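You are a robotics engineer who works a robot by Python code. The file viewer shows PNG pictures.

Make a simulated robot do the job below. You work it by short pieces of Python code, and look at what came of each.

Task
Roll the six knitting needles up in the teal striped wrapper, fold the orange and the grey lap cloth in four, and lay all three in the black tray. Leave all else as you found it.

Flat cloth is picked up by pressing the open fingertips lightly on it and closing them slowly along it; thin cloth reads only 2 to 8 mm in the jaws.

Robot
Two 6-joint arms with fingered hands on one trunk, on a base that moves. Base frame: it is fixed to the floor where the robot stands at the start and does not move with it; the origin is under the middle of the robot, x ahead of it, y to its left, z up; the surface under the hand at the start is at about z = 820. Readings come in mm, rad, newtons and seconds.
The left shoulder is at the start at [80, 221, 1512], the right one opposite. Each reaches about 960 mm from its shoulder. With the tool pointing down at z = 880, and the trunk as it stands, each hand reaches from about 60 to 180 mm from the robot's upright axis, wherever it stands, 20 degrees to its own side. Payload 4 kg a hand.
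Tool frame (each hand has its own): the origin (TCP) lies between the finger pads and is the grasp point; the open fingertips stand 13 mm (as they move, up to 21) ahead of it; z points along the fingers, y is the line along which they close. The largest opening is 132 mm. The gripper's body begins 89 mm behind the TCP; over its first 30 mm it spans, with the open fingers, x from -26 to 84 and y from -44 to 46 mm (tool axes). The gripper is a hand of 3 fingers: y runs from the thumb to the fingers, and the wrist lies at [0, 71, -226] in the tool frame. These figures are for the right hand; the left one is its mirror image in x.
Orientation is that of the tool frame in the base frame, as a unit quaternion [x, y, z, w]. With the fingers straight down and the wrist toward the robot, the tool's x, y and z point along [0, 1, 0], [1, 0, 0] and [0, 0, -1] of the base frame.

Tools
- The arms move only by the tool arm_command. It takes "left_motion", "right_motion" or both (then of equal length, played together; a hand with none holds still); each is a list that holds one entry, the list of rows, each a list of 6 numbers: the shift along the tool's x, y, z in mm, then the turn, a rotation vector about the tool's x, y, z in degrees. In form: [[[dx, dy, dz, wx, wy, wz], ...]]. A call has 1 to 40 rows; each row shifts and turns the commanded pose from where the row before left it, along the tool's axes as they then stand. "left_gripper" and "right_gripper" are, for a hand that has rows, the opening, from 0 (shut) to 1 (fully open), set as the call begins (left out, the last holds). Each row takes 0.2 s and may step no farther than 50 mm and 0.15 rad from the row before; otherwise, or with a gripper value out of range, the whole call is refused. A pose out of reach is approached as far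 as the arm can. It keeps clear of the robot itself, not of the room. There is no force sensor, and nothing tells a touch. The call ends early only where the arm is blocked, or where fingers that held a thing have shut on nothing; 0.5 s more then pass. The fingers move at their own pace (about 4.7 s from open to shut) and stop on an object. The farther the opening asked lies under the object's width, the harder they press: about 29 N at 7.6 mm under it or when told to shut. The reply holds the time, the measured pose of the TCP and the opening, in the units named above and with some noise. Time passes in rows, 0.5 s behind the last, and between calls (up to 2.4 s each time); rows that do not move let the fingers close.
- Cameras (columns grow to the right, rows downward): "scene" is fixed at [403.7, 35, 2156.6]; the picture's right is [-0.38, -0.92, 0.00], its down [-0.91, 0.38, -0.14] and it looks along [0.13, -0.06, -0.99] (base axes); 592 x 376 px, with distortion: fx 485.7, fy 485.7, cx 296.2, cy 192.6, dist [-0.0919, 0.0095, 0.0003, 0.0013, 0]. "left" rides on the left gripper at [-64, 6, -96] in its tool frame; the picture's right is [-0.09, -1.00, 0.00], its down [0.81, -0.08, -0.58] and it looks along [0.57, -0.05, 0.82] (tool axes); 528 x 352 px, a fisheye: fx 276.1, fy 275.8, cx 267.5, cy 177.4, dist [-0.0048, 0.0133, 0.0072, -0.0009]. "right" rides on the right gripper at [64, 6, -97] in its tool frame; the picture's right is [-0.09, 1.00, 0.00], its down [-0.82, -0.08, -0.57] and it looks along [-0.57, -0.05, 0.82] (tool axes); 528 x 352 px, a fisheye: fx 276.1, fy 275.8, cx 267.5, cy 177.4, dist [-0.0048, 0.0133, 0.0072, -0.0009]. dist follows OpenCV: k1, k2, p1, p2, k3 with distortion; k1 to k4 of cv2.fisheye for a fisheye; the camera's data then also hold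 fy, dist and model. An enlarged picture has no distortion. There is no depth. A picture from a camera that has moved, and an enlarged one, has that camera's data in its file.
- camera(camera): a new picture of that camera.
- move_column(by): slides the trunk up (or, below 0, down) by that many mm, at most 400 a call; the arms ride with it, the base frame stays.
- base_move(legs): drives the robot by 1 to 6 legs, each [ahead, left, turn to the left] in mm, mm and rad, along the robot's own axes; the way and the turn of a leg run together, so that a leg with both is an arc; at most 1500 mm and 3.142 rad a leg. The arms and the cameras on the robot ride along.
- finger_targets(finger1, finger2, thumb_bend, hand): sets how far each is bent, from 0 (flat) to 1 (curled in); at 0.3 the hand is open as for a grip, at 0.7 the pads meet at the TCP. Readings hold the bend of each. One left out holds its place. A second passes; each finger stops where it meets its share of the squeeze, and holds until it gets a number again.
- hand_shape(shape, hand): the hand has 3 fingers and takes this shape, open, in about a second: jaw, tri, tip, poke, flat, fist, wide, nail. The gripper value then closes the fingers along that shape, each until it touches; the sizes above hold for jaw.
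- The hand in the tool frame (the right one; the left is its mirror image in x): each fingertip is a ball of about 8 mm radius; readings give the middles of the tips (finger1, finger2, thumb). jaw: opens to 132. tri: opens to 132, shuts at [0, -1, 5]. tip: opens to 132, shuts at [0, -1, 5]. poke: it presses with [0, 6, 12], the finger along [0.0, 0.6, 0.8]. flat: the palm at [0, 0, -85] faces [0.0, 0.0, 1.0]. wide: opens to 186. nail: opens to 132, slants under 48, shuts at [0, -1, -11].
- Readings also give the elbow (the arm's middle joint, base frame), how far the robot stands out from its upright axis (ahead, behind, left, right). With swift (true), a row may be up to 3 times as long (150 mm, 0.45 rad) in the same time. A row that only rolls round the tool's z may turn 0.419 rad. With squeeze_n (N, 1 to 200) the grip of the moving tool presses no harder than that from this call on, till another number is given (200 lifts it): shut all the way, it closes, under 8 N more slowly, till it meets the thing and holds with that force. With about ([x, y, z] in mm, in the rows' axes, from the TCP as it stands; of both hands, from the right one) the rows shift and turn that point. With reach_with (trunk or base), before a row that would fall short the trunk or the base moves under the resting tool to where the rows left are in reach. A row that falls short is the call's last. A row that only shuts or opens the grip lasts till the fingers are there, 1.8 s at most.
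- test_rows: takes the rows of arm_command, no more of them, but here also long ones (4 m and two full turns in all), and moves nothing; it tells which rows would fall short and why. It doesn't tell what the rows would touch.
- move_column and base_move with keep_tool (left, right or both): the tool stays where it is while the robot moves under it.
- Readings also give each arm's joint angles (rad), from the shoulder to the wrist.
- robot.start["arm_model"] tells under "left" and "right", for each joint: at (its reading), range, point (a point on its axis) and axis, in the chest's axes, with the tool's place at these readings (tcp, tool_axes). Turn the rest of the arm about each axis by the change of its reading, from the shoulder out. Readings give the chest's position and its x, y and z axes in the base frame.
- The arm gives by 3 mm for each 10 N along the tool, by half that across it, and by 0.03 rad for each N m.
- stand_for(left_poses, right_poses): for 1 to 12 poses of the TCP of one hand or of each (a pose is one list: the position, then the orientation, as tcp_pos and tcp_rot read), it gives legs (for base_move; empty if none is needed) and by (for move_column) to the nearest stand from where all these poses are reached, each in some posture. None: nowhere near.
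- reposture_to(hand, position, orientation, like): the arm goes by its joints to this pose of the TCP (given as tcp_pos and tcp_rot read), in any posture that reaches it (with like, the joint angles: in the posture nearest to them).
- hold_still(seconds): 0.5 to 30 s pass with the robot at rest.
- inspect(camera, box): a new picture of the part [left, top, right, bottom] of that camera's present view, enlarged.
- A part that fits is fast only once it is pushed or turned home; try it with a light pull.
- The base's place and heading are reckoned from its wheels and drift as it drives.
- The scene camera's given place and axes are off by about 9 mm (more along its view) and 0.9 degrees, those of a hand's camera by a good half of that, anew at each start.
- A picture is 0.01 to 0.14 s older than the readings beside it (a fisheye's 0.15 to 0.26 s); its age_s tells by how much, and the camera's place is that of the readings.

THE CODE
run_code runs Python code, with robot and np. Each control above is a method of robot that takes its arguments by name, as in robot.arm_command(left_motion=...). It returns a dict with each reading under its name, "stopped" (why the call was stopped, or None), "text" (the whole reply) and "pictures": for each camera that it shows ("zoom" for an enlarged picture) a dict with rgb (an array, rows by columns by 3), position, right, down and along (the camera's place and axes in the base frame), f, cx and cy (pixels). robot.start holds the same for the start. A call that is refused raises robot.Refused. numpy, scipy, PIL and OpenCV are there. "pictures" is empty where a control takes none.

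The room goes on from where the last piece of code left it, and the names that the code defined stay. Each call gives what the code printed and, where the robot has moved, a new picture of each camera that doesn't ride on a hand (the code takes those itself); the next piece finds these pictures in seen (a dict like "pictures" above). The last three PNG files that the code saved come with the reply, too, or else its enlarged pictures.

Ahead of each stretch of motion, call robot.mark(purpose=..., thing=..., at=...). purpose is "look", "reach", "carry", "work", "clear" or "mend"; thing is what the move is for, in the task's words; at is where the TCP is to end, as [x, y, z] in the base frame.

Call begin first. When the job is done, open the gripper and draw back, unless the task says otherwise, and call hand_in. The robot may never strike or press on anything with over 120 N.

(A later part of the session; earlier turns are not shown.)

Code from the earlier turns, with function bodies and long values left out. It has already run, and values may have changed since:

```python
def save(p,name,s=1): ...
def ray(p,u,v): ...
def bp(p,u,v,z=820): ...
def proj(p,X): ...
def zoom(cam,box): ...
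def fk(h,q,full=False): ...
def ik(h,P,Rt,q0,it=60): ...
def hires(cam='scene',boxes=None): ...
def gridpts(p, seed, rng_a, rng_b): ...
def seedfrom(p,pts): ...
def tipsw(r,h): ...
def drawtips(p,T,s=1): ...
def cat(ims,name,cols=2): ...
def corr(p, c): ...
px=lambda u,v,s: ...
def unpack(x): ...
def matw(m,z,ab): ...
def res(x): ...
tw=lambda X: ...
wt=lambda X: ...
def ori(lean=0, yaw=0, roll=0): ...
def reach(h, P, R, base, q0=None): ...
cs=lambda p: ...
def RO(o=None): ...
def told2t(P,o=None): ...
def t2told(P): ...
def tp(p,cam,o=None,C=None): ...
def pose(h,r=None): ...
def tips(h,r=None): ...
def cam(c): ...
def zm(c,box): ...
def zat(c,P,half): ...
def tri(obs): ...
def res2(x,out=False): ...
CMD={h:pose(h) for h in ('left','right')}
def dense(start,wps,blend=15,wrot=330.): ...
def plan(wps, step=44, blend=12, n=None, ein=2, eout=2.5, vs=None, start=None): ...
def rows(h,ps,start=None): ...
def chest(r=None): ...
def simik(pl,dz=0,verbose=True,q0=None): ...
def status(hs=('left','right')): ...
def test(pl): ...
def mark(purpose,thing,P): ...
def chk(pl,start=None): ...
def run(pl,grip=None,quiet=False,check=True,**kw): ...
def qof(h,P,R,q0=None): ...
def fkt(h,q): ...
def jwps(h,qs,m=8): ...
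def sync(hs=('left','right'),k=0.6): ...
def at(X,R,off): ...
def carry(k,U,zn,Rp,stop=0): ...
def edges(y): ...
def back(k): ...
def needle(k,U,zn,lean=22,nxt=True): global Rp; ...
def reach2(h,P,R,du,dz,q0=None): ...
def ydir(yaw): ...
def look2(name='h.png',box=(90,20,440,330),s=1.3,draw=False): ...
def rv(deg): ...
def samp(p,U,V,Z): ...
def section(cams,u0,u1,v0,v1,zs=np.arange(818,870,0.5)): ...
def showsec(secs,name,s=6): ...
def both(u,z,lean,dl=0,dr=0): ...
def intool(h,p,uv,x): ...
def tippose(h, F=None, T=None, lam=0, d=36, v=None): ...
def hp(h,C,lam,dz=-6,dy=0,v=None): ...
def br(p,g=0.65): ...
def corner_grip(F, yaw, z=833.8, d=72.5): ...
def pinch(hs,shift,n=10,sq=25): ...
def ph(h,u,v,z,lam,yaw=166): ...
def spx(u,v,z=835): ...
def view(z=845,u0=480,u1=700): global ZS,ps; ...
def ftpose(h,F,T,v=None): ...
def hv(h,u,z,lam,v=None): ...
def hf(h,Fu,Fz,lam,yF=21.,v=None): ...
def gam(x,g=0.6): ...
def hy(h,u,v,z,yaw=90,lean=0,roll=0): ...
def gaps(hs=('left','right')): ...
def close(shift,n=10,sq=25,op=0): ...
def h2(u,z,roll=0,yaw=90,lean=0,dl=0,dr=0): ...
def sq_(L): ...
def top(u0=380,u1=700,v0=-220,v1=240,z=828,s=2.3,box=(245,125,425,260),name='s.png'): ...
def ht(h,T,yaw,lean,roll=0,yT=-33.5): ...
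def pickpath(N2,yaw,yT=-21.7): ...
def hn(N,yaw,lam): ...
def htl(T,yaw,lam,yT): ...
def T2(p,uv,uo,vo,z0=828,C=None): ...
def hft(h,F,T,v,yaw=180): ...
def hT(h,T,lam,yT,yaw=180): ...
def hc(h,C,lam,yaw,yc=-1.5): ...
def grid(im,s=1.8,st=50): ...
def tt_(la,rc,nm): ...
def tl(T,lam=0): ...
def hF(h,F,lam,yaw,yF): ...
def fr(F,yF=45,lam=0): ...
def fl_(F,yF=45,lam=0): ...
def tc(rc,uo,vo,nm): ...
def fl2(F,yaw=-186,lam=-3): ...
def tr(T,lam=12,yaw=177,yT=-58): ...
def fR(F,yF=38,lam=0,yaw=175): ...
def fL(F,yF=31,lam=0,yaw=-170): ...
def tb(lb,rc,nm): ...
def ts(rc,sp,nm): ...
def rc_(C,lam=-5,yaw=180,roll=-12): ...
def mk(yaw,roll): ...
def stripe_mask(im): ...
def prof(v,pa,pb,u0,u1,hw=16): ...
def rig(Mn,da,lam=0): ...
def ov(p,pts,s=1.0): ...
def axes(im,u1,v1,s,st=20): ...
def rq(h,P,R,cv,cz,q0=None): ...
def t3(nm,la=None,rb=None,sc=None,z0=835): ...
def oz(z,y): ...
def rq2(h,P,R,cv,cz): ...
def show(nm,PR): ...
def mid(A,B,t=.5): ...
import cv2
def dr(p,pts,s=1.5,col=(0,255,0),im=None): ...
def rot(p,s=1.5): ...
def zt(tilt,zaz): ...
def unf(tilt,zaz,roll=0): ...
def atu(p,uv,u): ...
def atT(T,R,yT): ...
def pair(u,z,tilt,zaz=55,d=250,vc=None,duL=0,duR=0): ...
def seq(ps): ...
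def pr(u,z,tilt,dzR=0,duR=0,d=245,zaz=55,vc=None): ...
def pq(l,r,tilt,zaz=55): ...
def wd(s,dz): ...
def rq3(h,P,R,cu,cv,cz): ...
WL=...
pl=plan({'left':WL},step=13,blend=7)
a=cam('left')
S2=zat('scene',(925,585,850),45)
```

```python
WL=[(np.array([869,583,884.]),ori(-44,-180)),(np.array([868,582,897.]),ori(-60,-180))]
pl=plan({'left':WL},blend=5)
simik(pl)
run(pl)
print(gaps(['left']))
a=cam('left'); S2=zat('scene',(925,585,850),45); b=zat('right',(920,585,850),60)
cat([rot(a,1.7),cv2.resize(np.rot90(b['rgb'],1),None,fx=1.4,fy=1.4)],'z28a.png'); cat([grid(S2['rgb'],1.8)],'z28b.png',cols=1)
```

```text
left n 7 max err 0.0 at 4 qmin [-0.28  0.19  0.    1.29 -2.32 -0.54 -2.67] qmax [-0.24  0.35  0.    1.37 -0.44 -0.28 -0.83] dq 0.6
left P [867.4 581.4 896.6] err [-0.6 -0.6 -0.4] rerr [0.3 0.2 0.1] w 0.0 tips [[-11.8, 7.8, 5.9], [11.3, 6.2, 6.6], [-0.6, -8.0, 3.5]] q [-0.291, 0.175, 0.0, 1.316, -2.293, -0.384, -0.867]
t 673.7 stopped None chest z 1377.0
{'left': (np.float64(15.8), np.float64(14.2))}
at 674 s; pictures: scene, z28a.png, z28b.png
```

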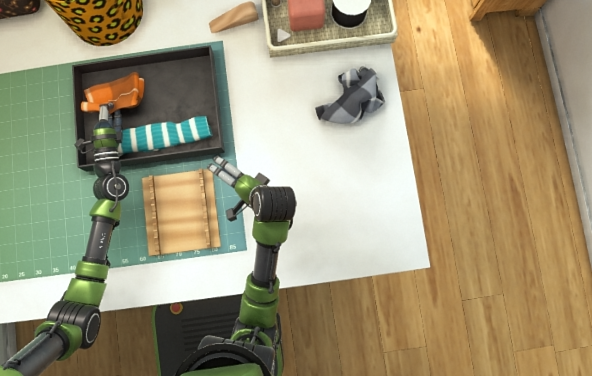

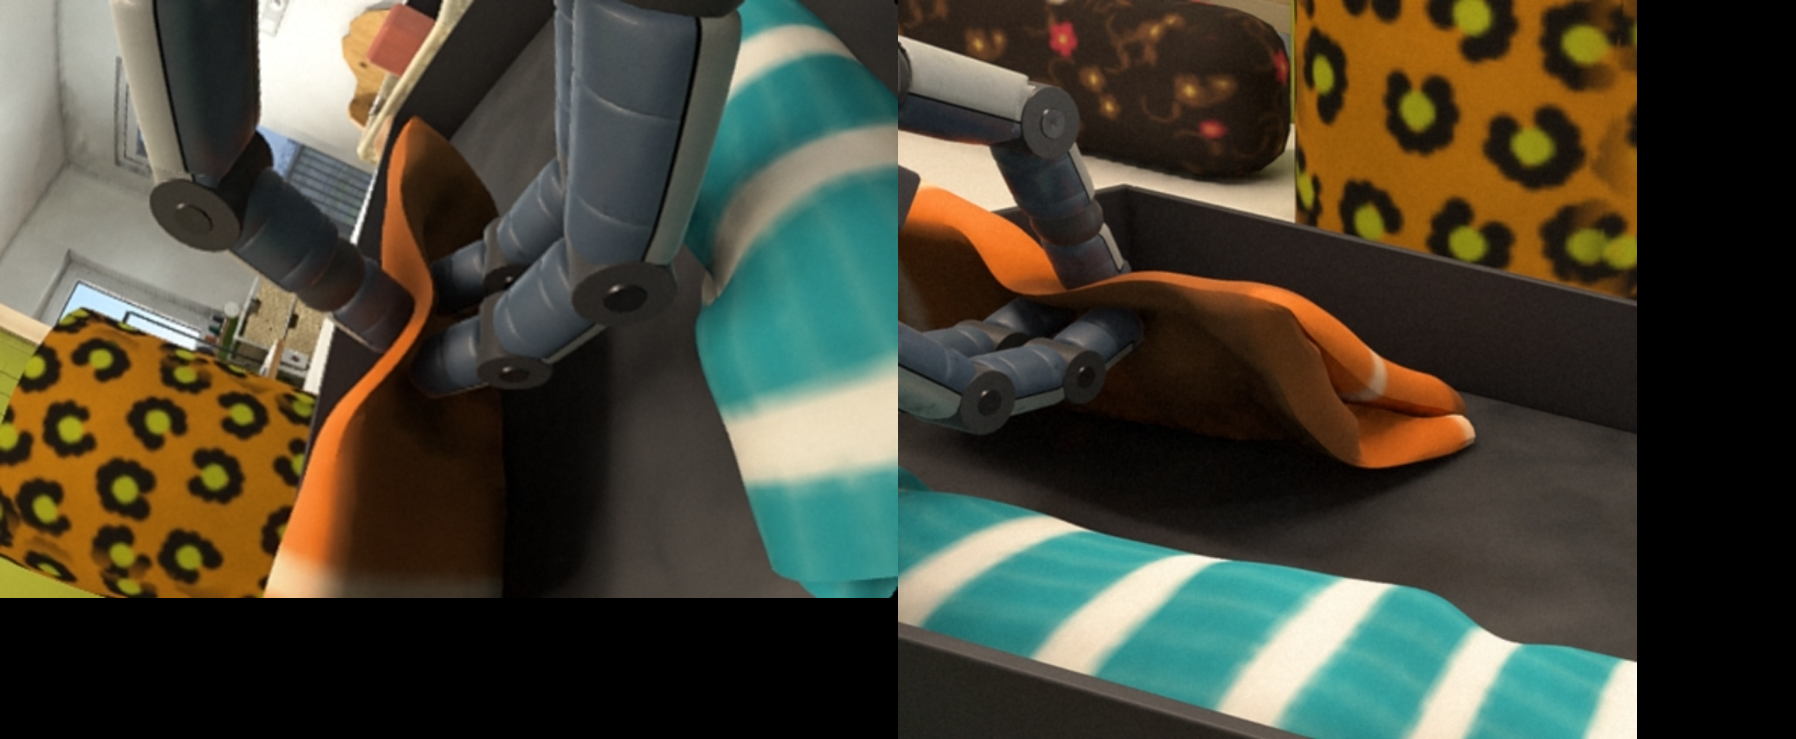

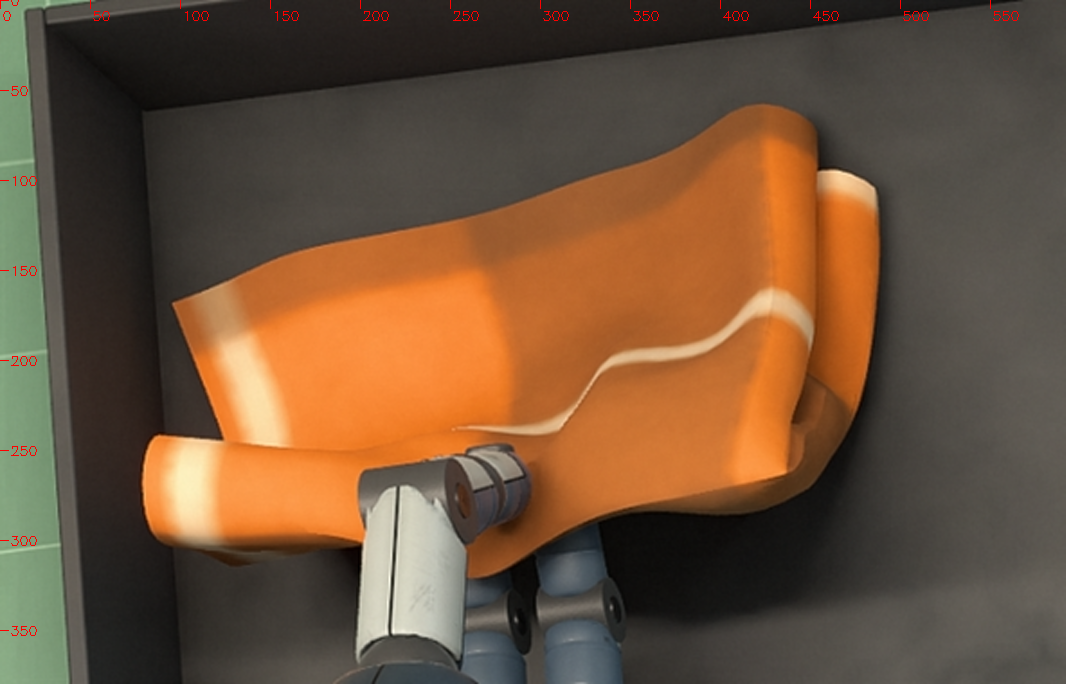

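```python
WL=[(np.array([905,582,928.]),ori(-50,-180)),(np.array([978,582,944.]),ori(-38,-180)),(np.array([972,582,932.]),ori(-38,-180)),(np.array([930,582,888.]),ori(-39,-180)),(np.array([895,582,856.]),ori(-40,-180))]
pl=plan({'left':WL},step=14,blend=6)
simik(pl)
mark('carry','orange lap cloth',WL[-1][0])
run(pl)
print(gaps(['left']))
a=cam('left'); S2=zat('scene',(925,585,850),45); b=zat('right',(920,585,850),60)
cat([rot(a,1.7),cv2.resize(np.rot90(b['rgb'],1),None,fx=1.4,fy=1.4)],'z29a.png'); cat([grid(S2['rgb'],1.8)],'z29b.png',cols=1)
```

```text
left n 21 max err 0.1 at 11 qmin [-0.28  0.19  0.    1.05 -2.28 -0.37 -2.48] qmax [-0.22  0.59  0.    1.34 -0.65 -0.26 -0.87] dq 0.28
left P [894.2 581.3 856. ] err [-0.8 -0.7 -0. ] rerr [-0.2  0.2  0.3] w 0.0 tips [[-11.8, 7.8, 5.9], [11.3, 6.2, 6.6], [-0.6, -8.0, 3.5]] q [-0.257, 0.326, 0.0, 1.211, -1.045, -0.293, -2.065]
t 678.7 stopped None chest z 1377.0
{'left': (np.float64(15.8), np.float64(14.2))}
at 679 s; pictures: scene, z29a.png, z29b.png
```

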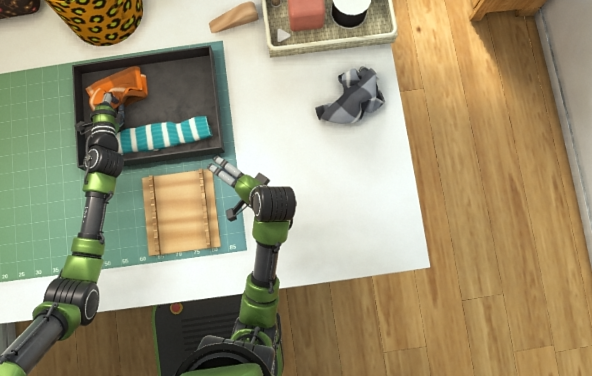

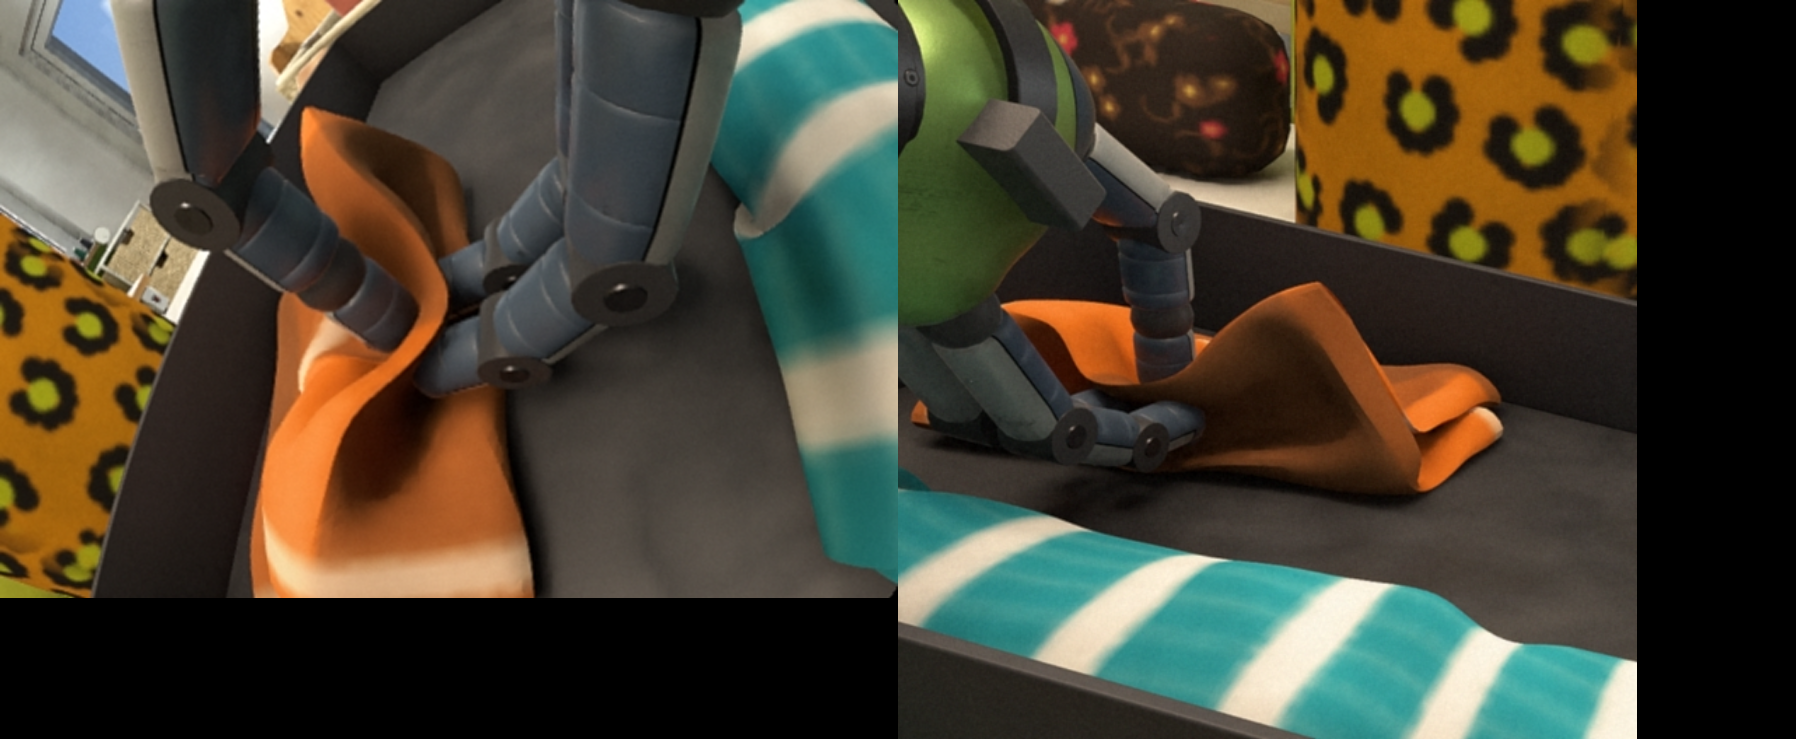

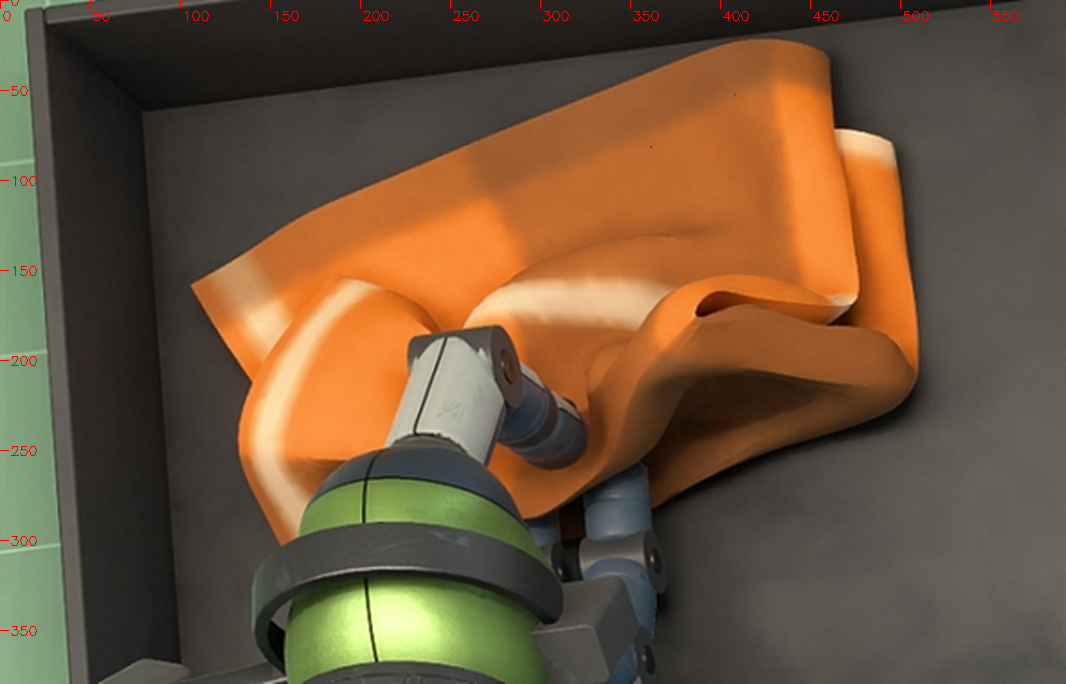

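```python
WL=[(np.array([876,581,872.]),ori(-38,-180)),(np.array([860,580,884.]),ori(-44,-180)),(np.array([862,580,895.]),ori(-58,-180))]
pl=plan({'left':WL},step=10,blend=6,n=9)
simik(pl)
mark('mend','orange lap cloth',WL[-1][0])
run(pl)
print(gaps(['left']))
a=cam('left'); S2=zat('scene',(925,585,850),45); b=zat('right',(920,585,850),60)
cat([rot(a,1.7),cv2.resize(np.rot90(b['rgb'],1),None,fx=1.4,fy=1.4)],'z30a.png'); cat([grid(S2['rgb'],1.8)],'z30b.png',cols=1)
```

```text
left n 9 max err 0.2 at 8 qmin [-0.29  0.17  0.    1.21 -2.19 -0.35 -2.28] qmax [-0.25  0.33  0.    1.4  -0.84 -0.28 -0.96] dq 0.32
left P [861.2 579.6 895. ] err [-0.8 -0.4 -0. ] rerr [-0.2 -0.1 -0.1] w 0.0 tips [[-11.8, 7.8, 5.9], [11.3, 6.2, 6.6], [-0.6, -8.0, 3.5]] q [-0.297, 0.161, 0.0, 1.351, -2.176, -0.356, -0.976]
t 681.0 stopped None chest z 1377.0
{'left': (np.float64(15.8), np.float64(14.2))}
at 681 s; pictures: scene, z30a.png, z30b.png
```

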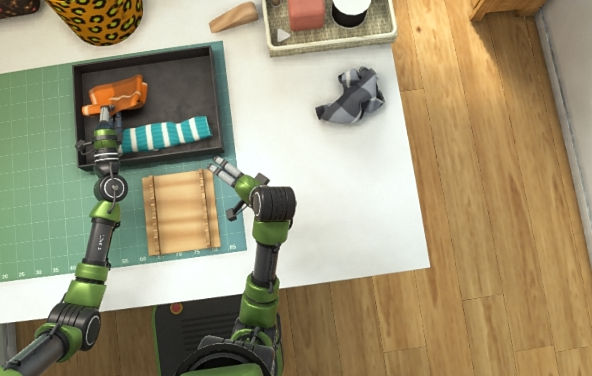

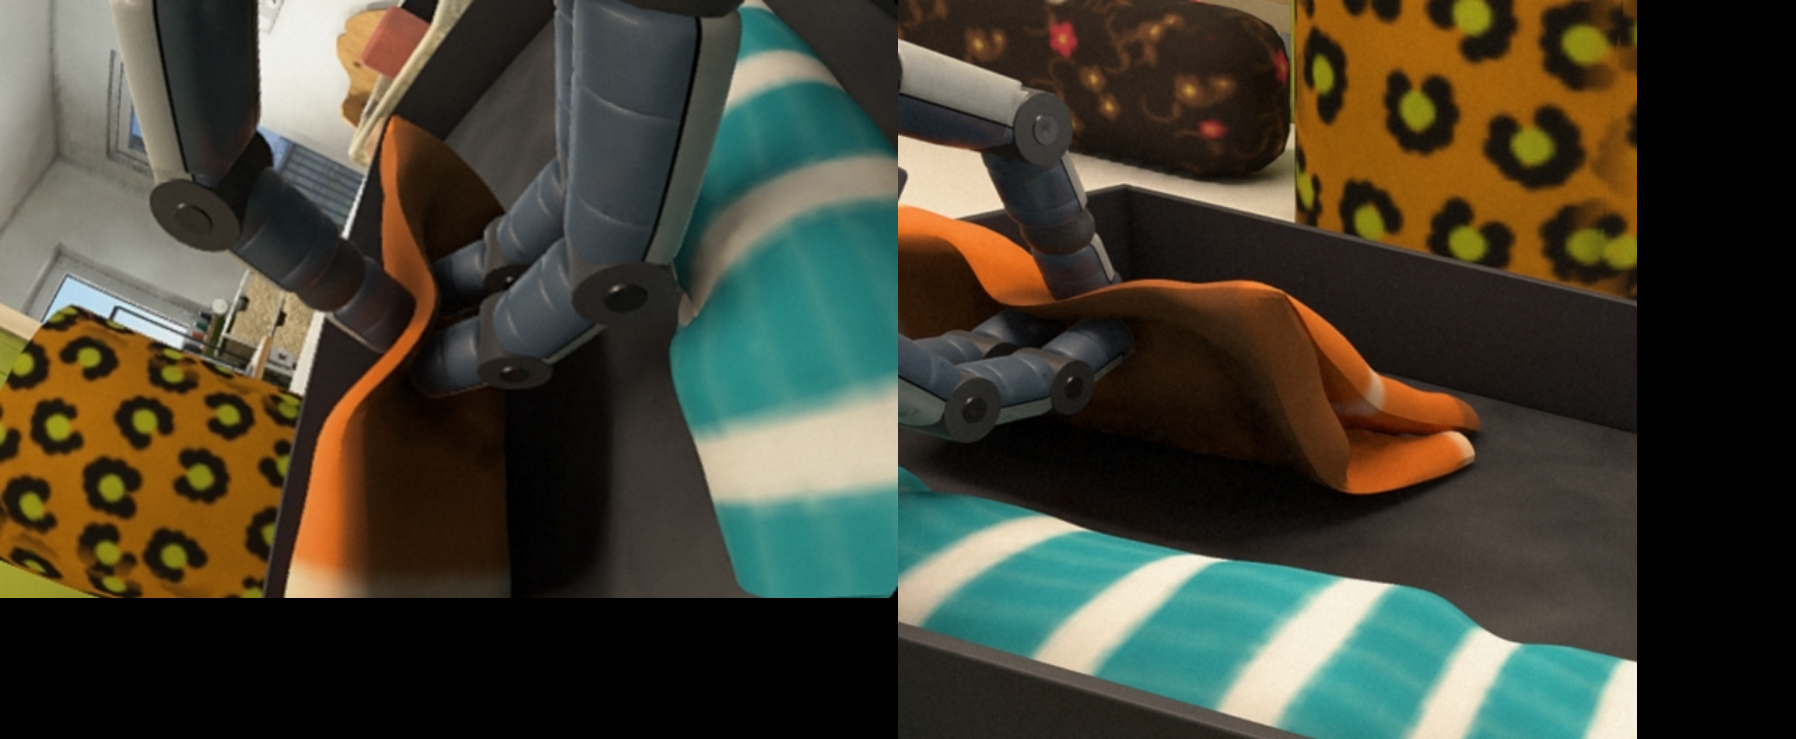

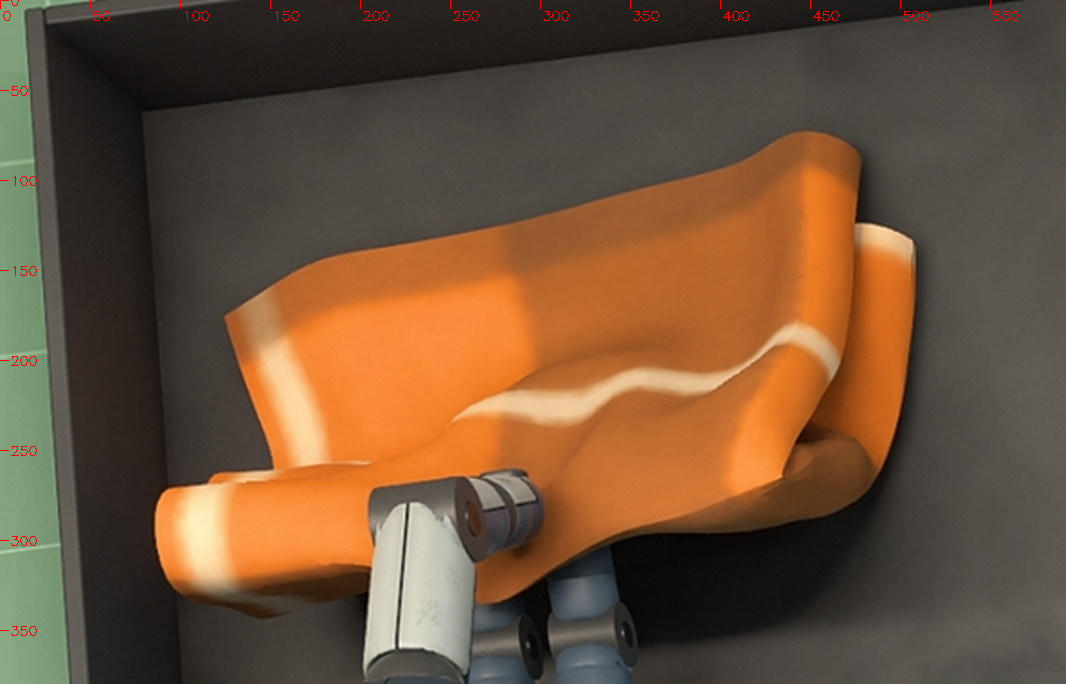

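```python
WL=[(np.array([845,580,900.]),ori(-58,-180)),(np.array([812,580,906.]),ori(-58,-180))]
pl=plan({'left':WL},n=9,blend=4)
mark('clear','orange lap cloth',WL[-1][0])
run(pl,{'left':22})
a=cam('left'); S2=zat('scene',(925,585,850),45); b=zat('right',(920,585,850),60)
cat([rot(a,1.7),cv2.resize(np.rot90(b['rgb'],1),None,fx=1.4,fy=1.4)],'z31a.png'); cat([grid(S2['rgb'],1.8)],'z31b.png',cols=1)
```

```text
left P [811.4 579.9 905.7] err [-0.6 -0.1 -0.3] rerr [-0.  -0.1  0.1] w 22.8 tips [[-11.7, 19.1, 5.0], [12.2, 18.9, 4.6], [-0.5, -21.0, 3.7]] q [-0.333, 0.026, 0.0, 1.546, -1.986, -0.358, -1.176]
t 683.2 stopped None chest z 1377.0
at 683 s; pictures: scene, z31a.png, z31b.png
```

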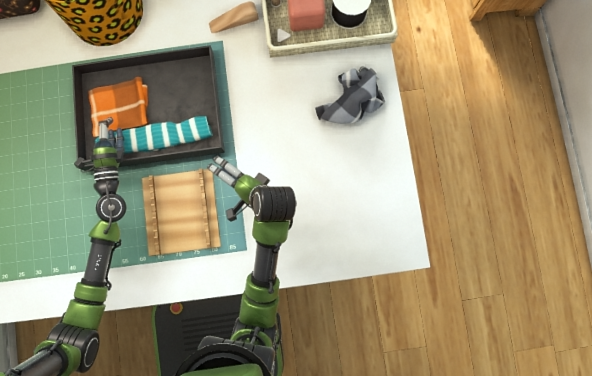

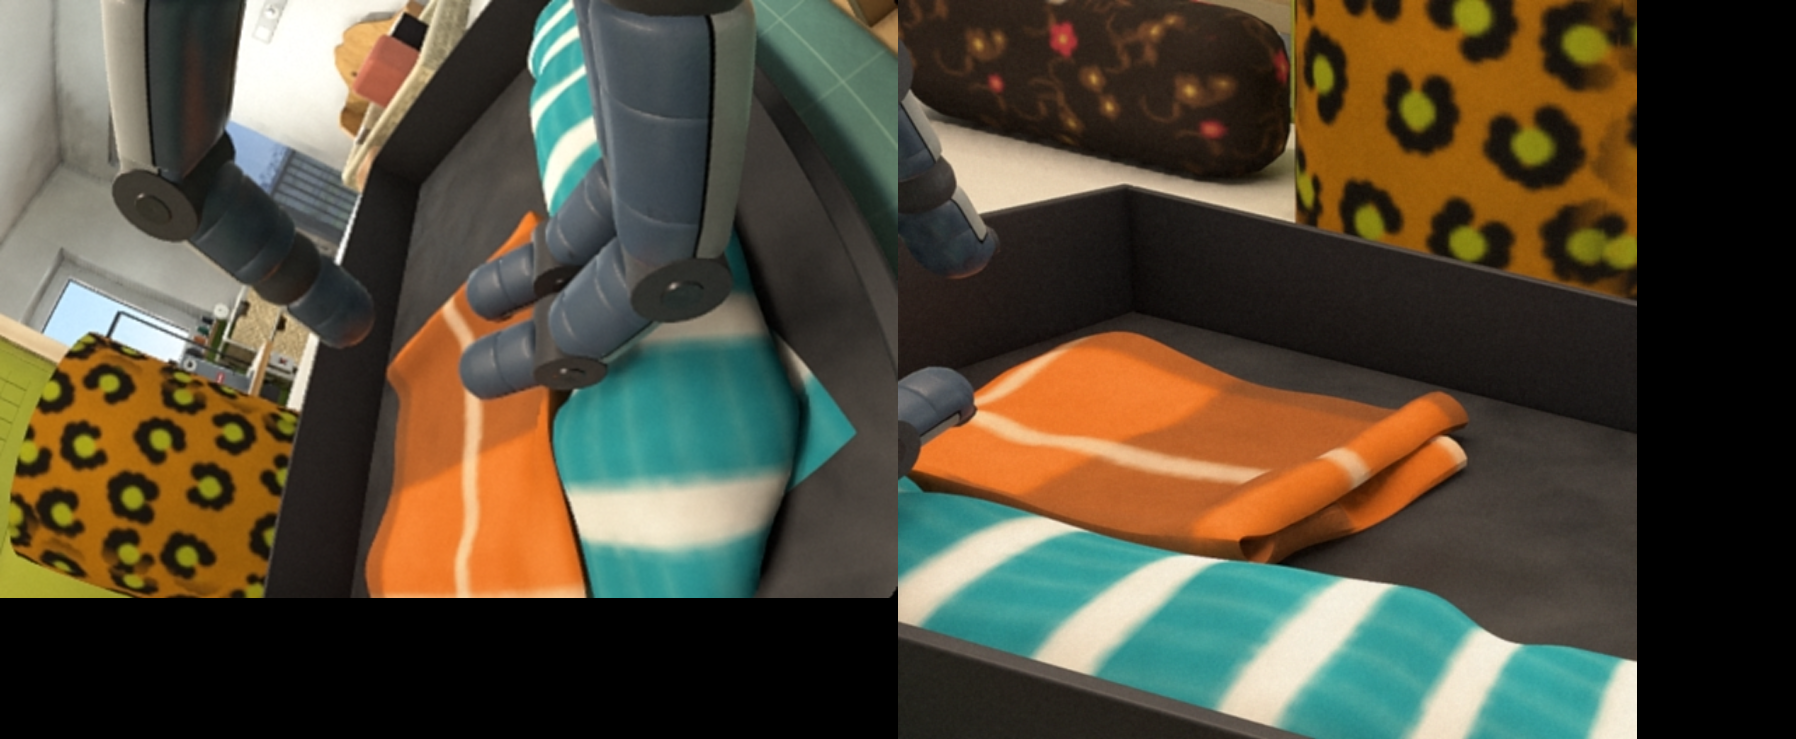

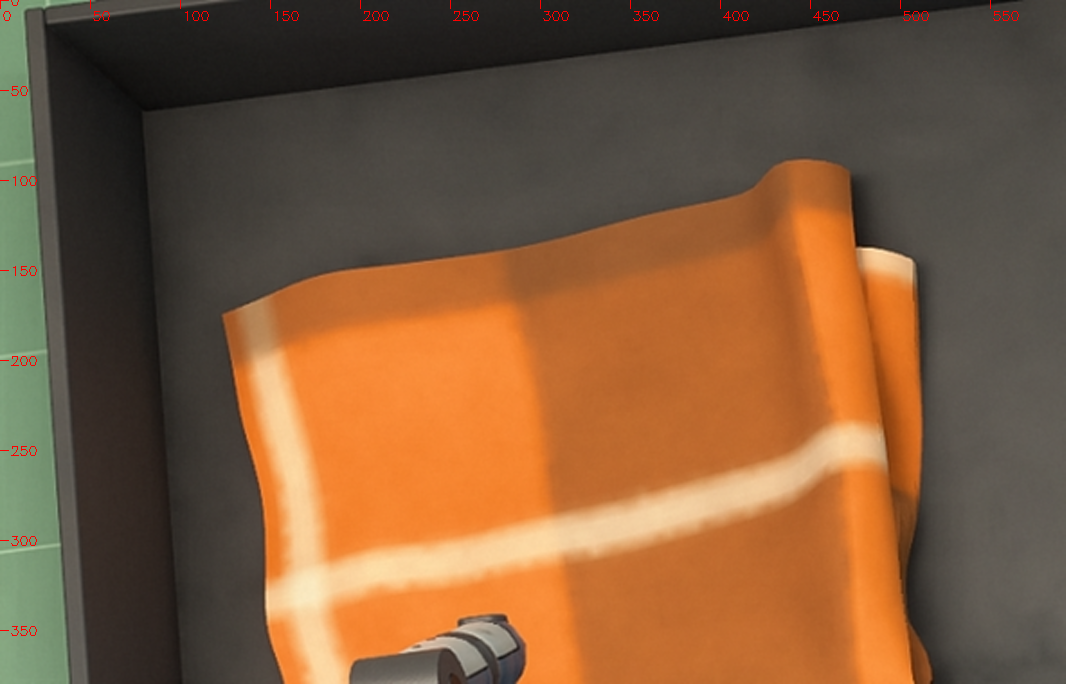

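```python
a=zat('left',(940,630,840),45); b=zat('right',(930,640,840),22); S2=zat('scene',(925,635,840),22)
cat([rot(a,1.5),cv2.resize(np.rot90(b['rgb'],1),None,fx=1.5,fy=1.5)],'z32a.png'); cat([grid(S2['rgb'],1.8)],'z32b.png',cols=1)
top(740,1030,470,710,835,3.5,box=(65,50,175,170))
```

```text
at 683 s; pictures: z32a.png, z32b.png, s.png
```

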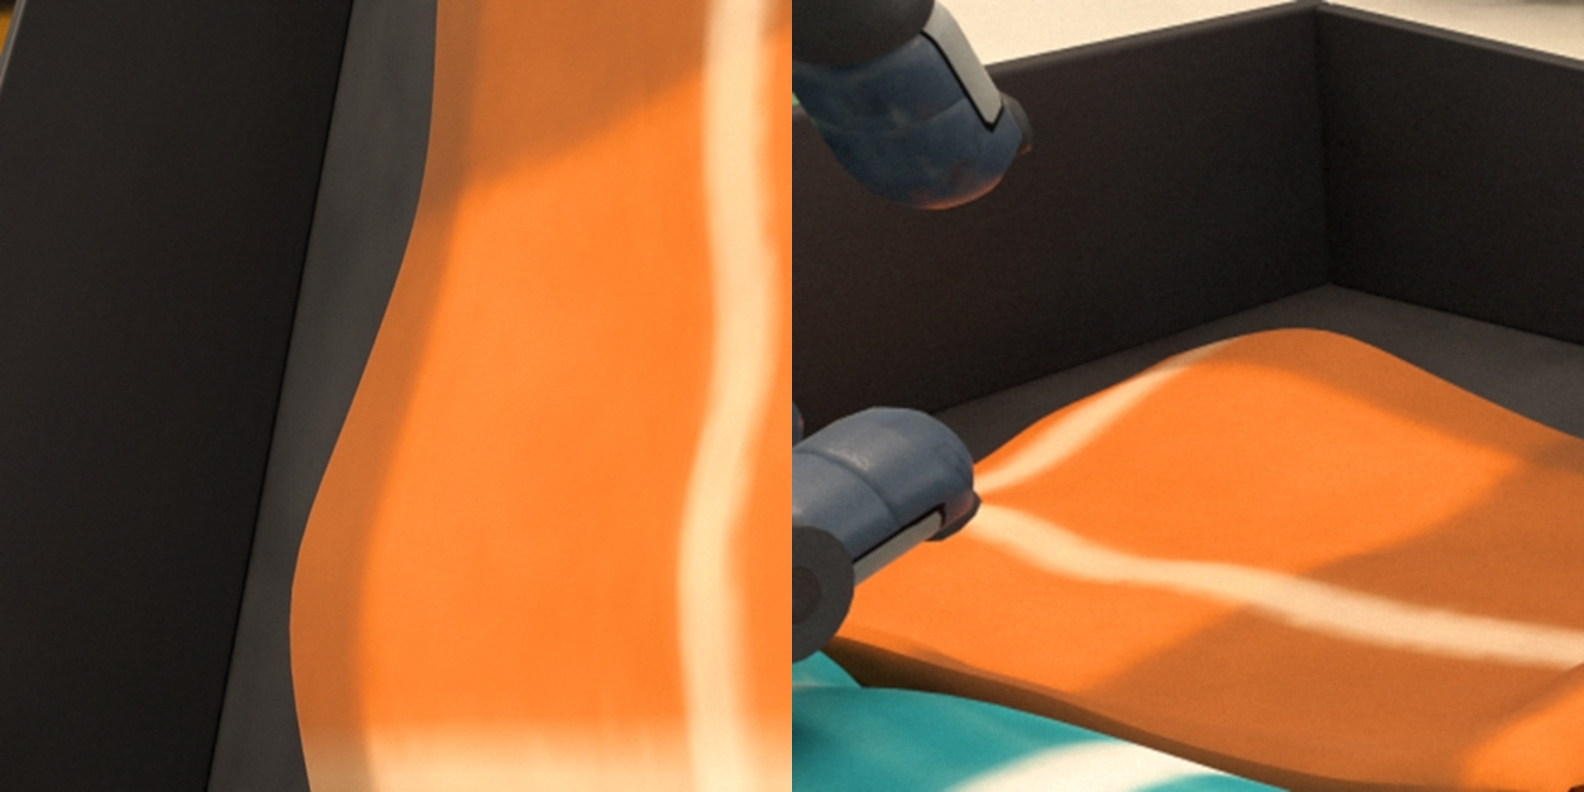

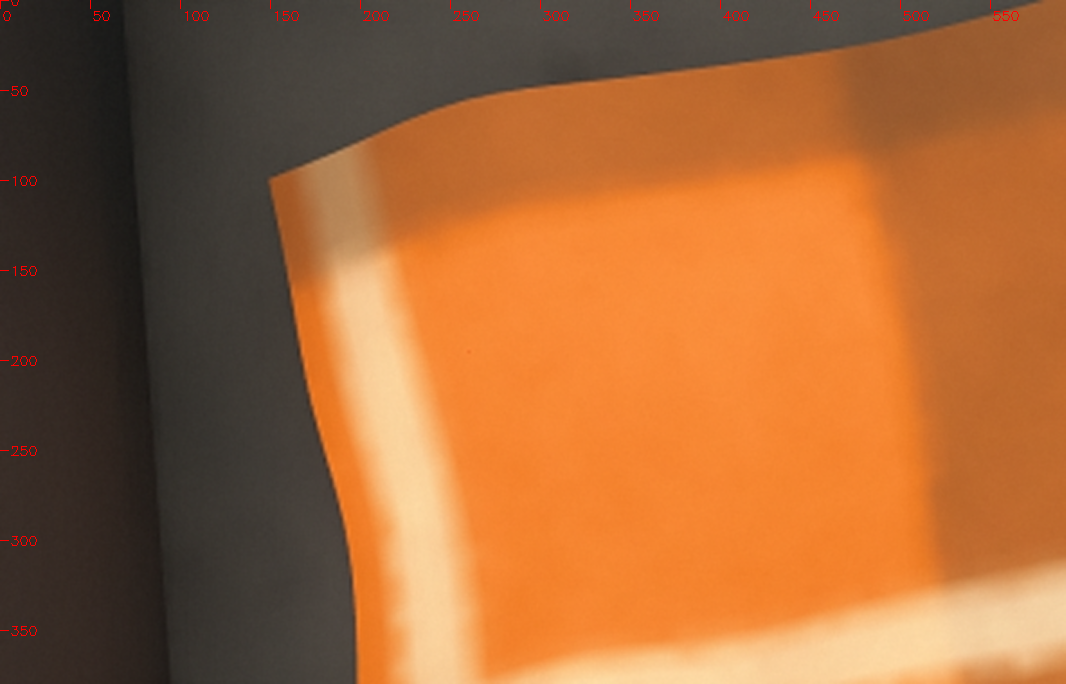

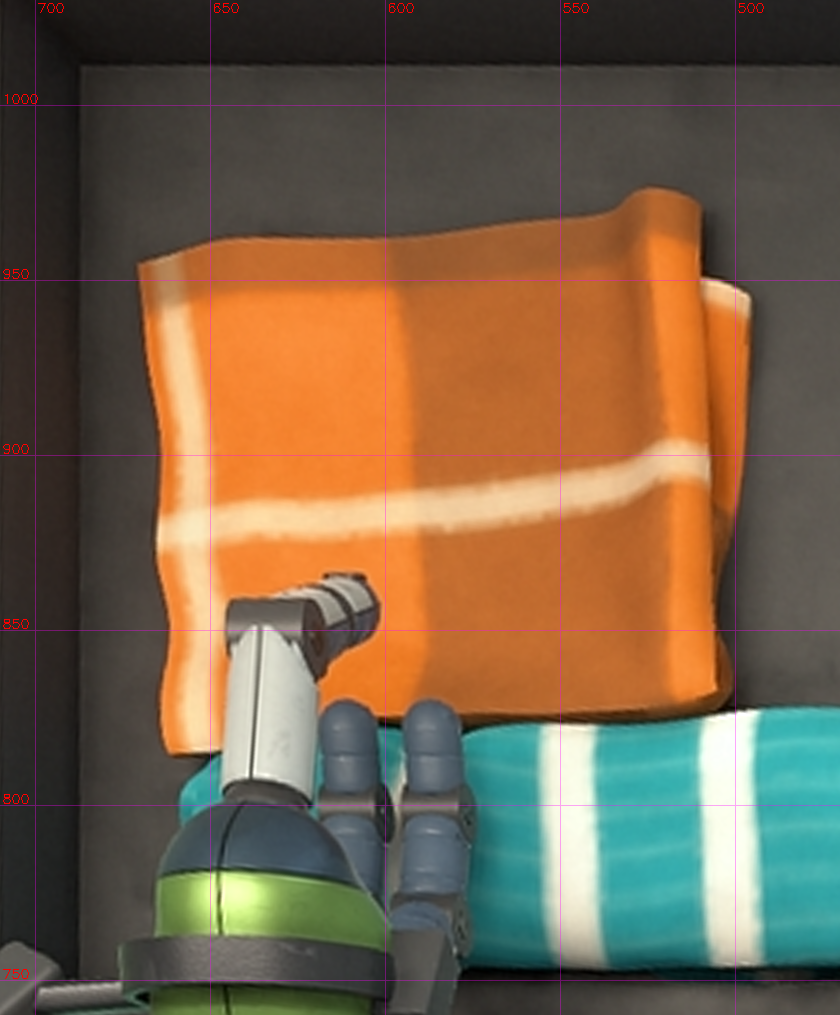

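```python
def unrot(x,y,s=1.5): return (527-x/s,527-y/s)
def curve_tri(pa,ca,pb,cb,zs=np.arange(825,875,.5)):
    out=[]
    cb=np.array(cb,float); cbd=np.concatenate([np.linspace(cb[i],cb[i+1],60) for i in range(len(cb)-1)])
    for uv in ca:
        Ps=np.array([bp(pa,*uv,z) for z in zs]); q=np.array([np.ravel(proj(pb,P))[:2] for P in Ps])
        d=np.linalg.norm(q[:,None]-cbd[None],axis=2).min(1); i=d.argmin(); out.append((np.round(Ps[i],1),round(d[i],1)))
    return out
ca=[unrot(*p) for p in [(465,188),(440,290),(410,400),(378,500),(360,600),(364,690),(370,735)]]
cb=[(160,160),(215,137),(250,123),(290,113),(380,101),(478,86),(590,60)]
for o in curve_tri(a,ca,S2,cb): print('band',o)
ca=[unrot(*p) for p in [(735,20),(742,200),(745,350),(720,480),(707,580),(715,700)]]
cb=[(190,392),(240,382),(300,372),(400,365),(460,352),(520,339),(590,326)]
for o in curve_tri(a,ca,S2,cb): print('line',o)
print(tri([(a,unrot(465,188)),(S2,(478,86))]),tri([(a,unrot(370,728)),(S2,(217,136))]))
```

```text
band (array([948.6, 593.4, 834. ]), np.float64(0.8))
band (array([946.6, 606.3, 836.5]), np.float64(0.4))
band (array([945.4, 618.9, 839. ]), np.float64(1.0))
band (array([943.9, 629.7, 842. ]), np.float64(0.7))
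band (array([943.6, 639.5, 842.5]), np.float64(1.2))
band (array([943.3, 647.7, 840.5]), np.float64(1.3))
band (array([942.3, 651.6, 839.5]), np.float64(0.9))
line (array([888.9, 582.7, 833. ]), np.float64(1.1))
line (array([887.7, 601.4, 831.5]), np.float64(0.6))
line (array([887.2, 615.4, 830.5]), np.float64(0.9))
line (array([886. , 627.1, 833.5]), np.float64(0.5))
line (array([886.4, 635.2, 834. ]), np.float64(1.2))
line (array([887.7, 644.3, 831.5]), np.float64(0.8))
(array([945.96, 594.68, 835.79]), [np.float64(0.7975169970396309), np.float64(2.2153249917759332)]) (array([940.53, 651.59, 840.82]), [np.float64(0.738866657497852), np.float64(2.0524073819384476)])
at 683 s; pictures: none, as the robot has not moved
```

```python
S2=zm('scene',[300,62,396,130]); b=zat('right',(840,-70,850),75)
cat([grid(S2['rgb'],2.2)],'z33a.png',cols=1); cat([grid(b['rgb'],1.8)],'z33b.png',cols=1)
top(730,950,-200,50,840,4.5,box=(300,62,396,130))
print(b['position'])
```

```text
[ 533.27  279.49 1045.48]
at 683 s; pictures: z33a.png, z33b.png, s.png
```

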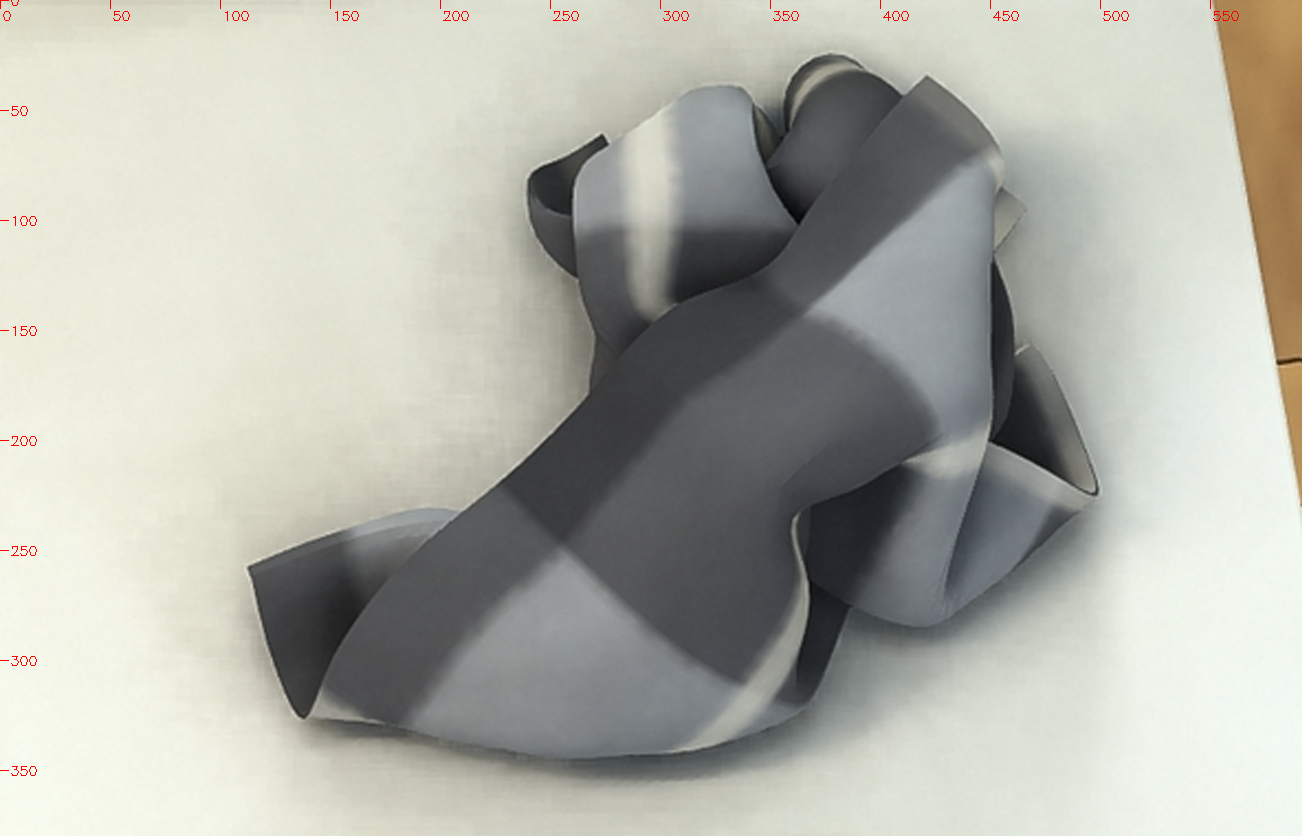

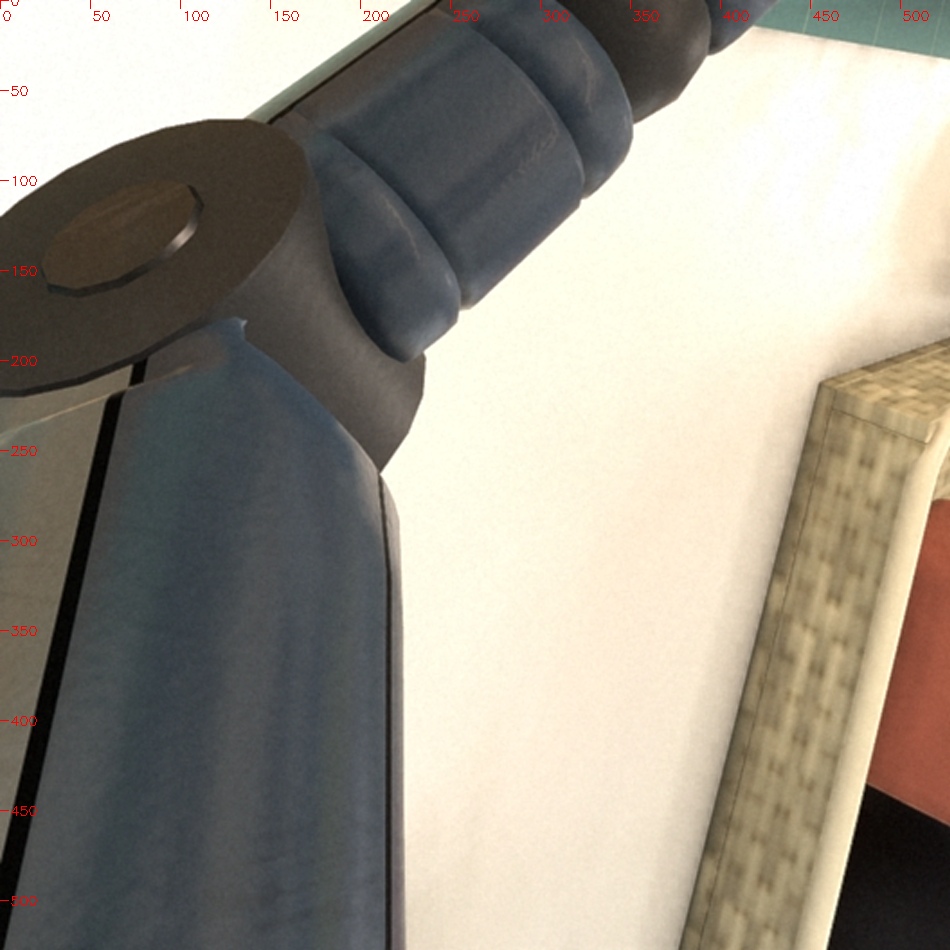

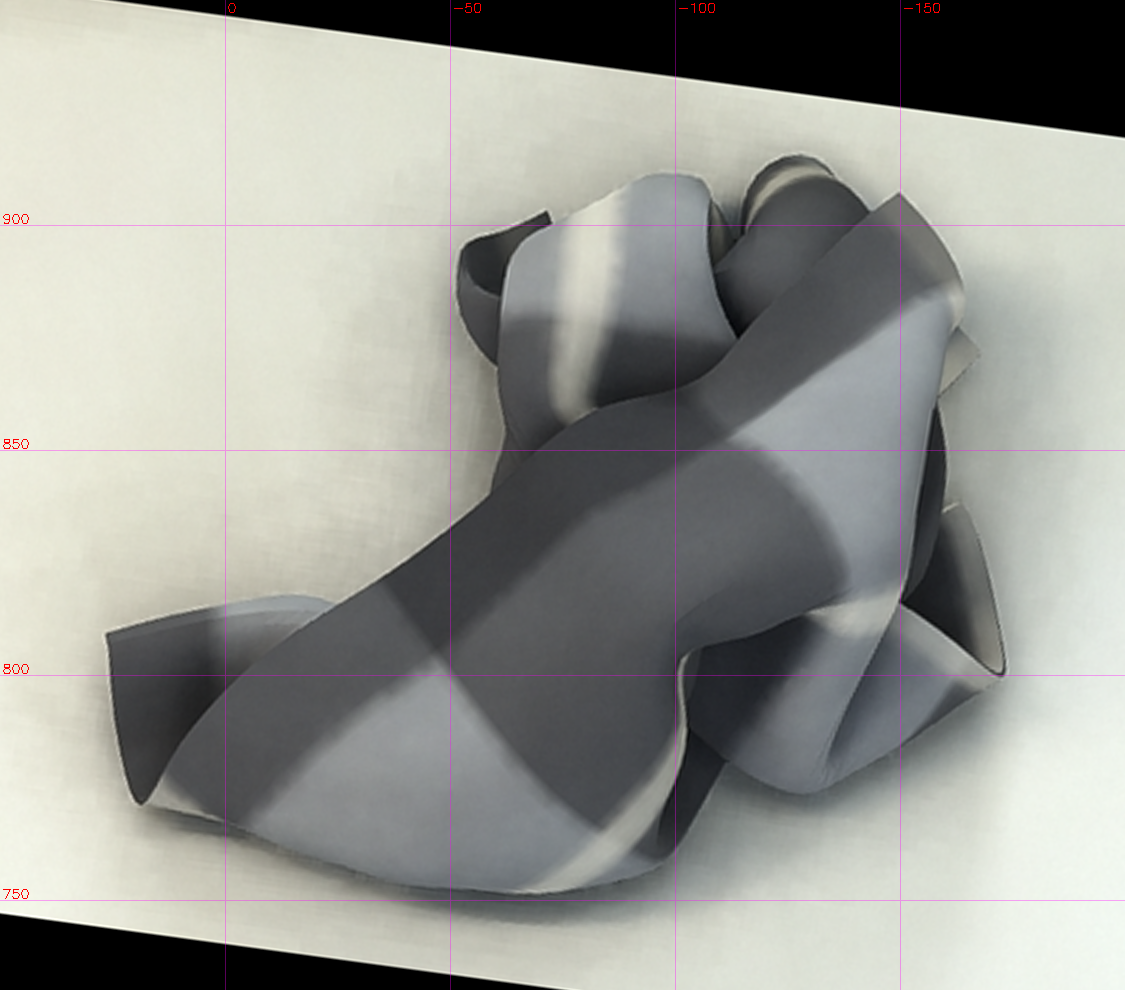

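```python
WL=[(np.array([790,585,945.]),ori(-45,-180)),(np.array([785,600,975.]),ori(-15,-176))]
pl=plan({'left':WL},blend=15)
simik(pl)
mark('clear','orange lap cloth',WL[-1][0])
run(pl,{'left':30})
a0=cam('left')
mark('reach','grey lap cloth',(800,30,850))
last=robot.base_move(legs=[[0,-470,0]]); print(last['stopped'])
CMD['left']=pose('left'); CMD['right']=pose('right'); status()
a=zat('left',(820,-30,850),75); b=zat('right',(850,-110,855),50)
cat([rot(a0,1.6)],'z34c.png',cols=1)
cat([grid(a['rgb'],1.7),grid(b['rgb'],1.7)],'z34.png')
top(700,1040,280,710,835,2.4,box=(55,35,235,185))
```

```text
left n 8 max err 0.1 at 7 qmin [-0.33  0.02  0.    1.57 -1.79 -1.19 -2.85] qmax [-0.25  0.31  0.    1.84 -0.28 -0.33 -1.37] dq 0.63
left P [783.8 600.  975.1] err [-1.2 -0.   0.1] rerr [-0.1  0.2  0. ] w 29.7 tips [[-12.0, 22.3, 4.9], [12.4, 23.2, 5.9], [-0.4, -23.3, 3.5]] q [-0.257, 0.298, 0.0, 1.822, -0.283, -1.201, -2.845]
t 685.5 stopped None chest z 1377.0
None
left P [785.5 130.7 975. ] err [0. 0. 0.] rerr [0. 0. 0.] w 29.7 tips [[-12.0, 22.3, 4.9], [12.4, 23.2, 5.9], [-0.4, -23.3, 3.5]] q [-0.257, 0.298, 0.0, 1.822, -0.283, -1.201, -2.845]
right P [ 636.5 -176.5 1000. ] err [0. 0. 0.] rerr [0. 0. 0.] w 27.0 tips [[12.6, 20.9, 5.5], [-11.8, 20.9, 4.9], [-0.2, -22.8, 4.1]] q [0.321, -0.093, 0.0, 2.248, 0.424, -1.904, -0.915]
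t 688.6 stopped None chest z 1377.0
at 689 s; pictures: scene, z34c.png, z34.png, s.png
```

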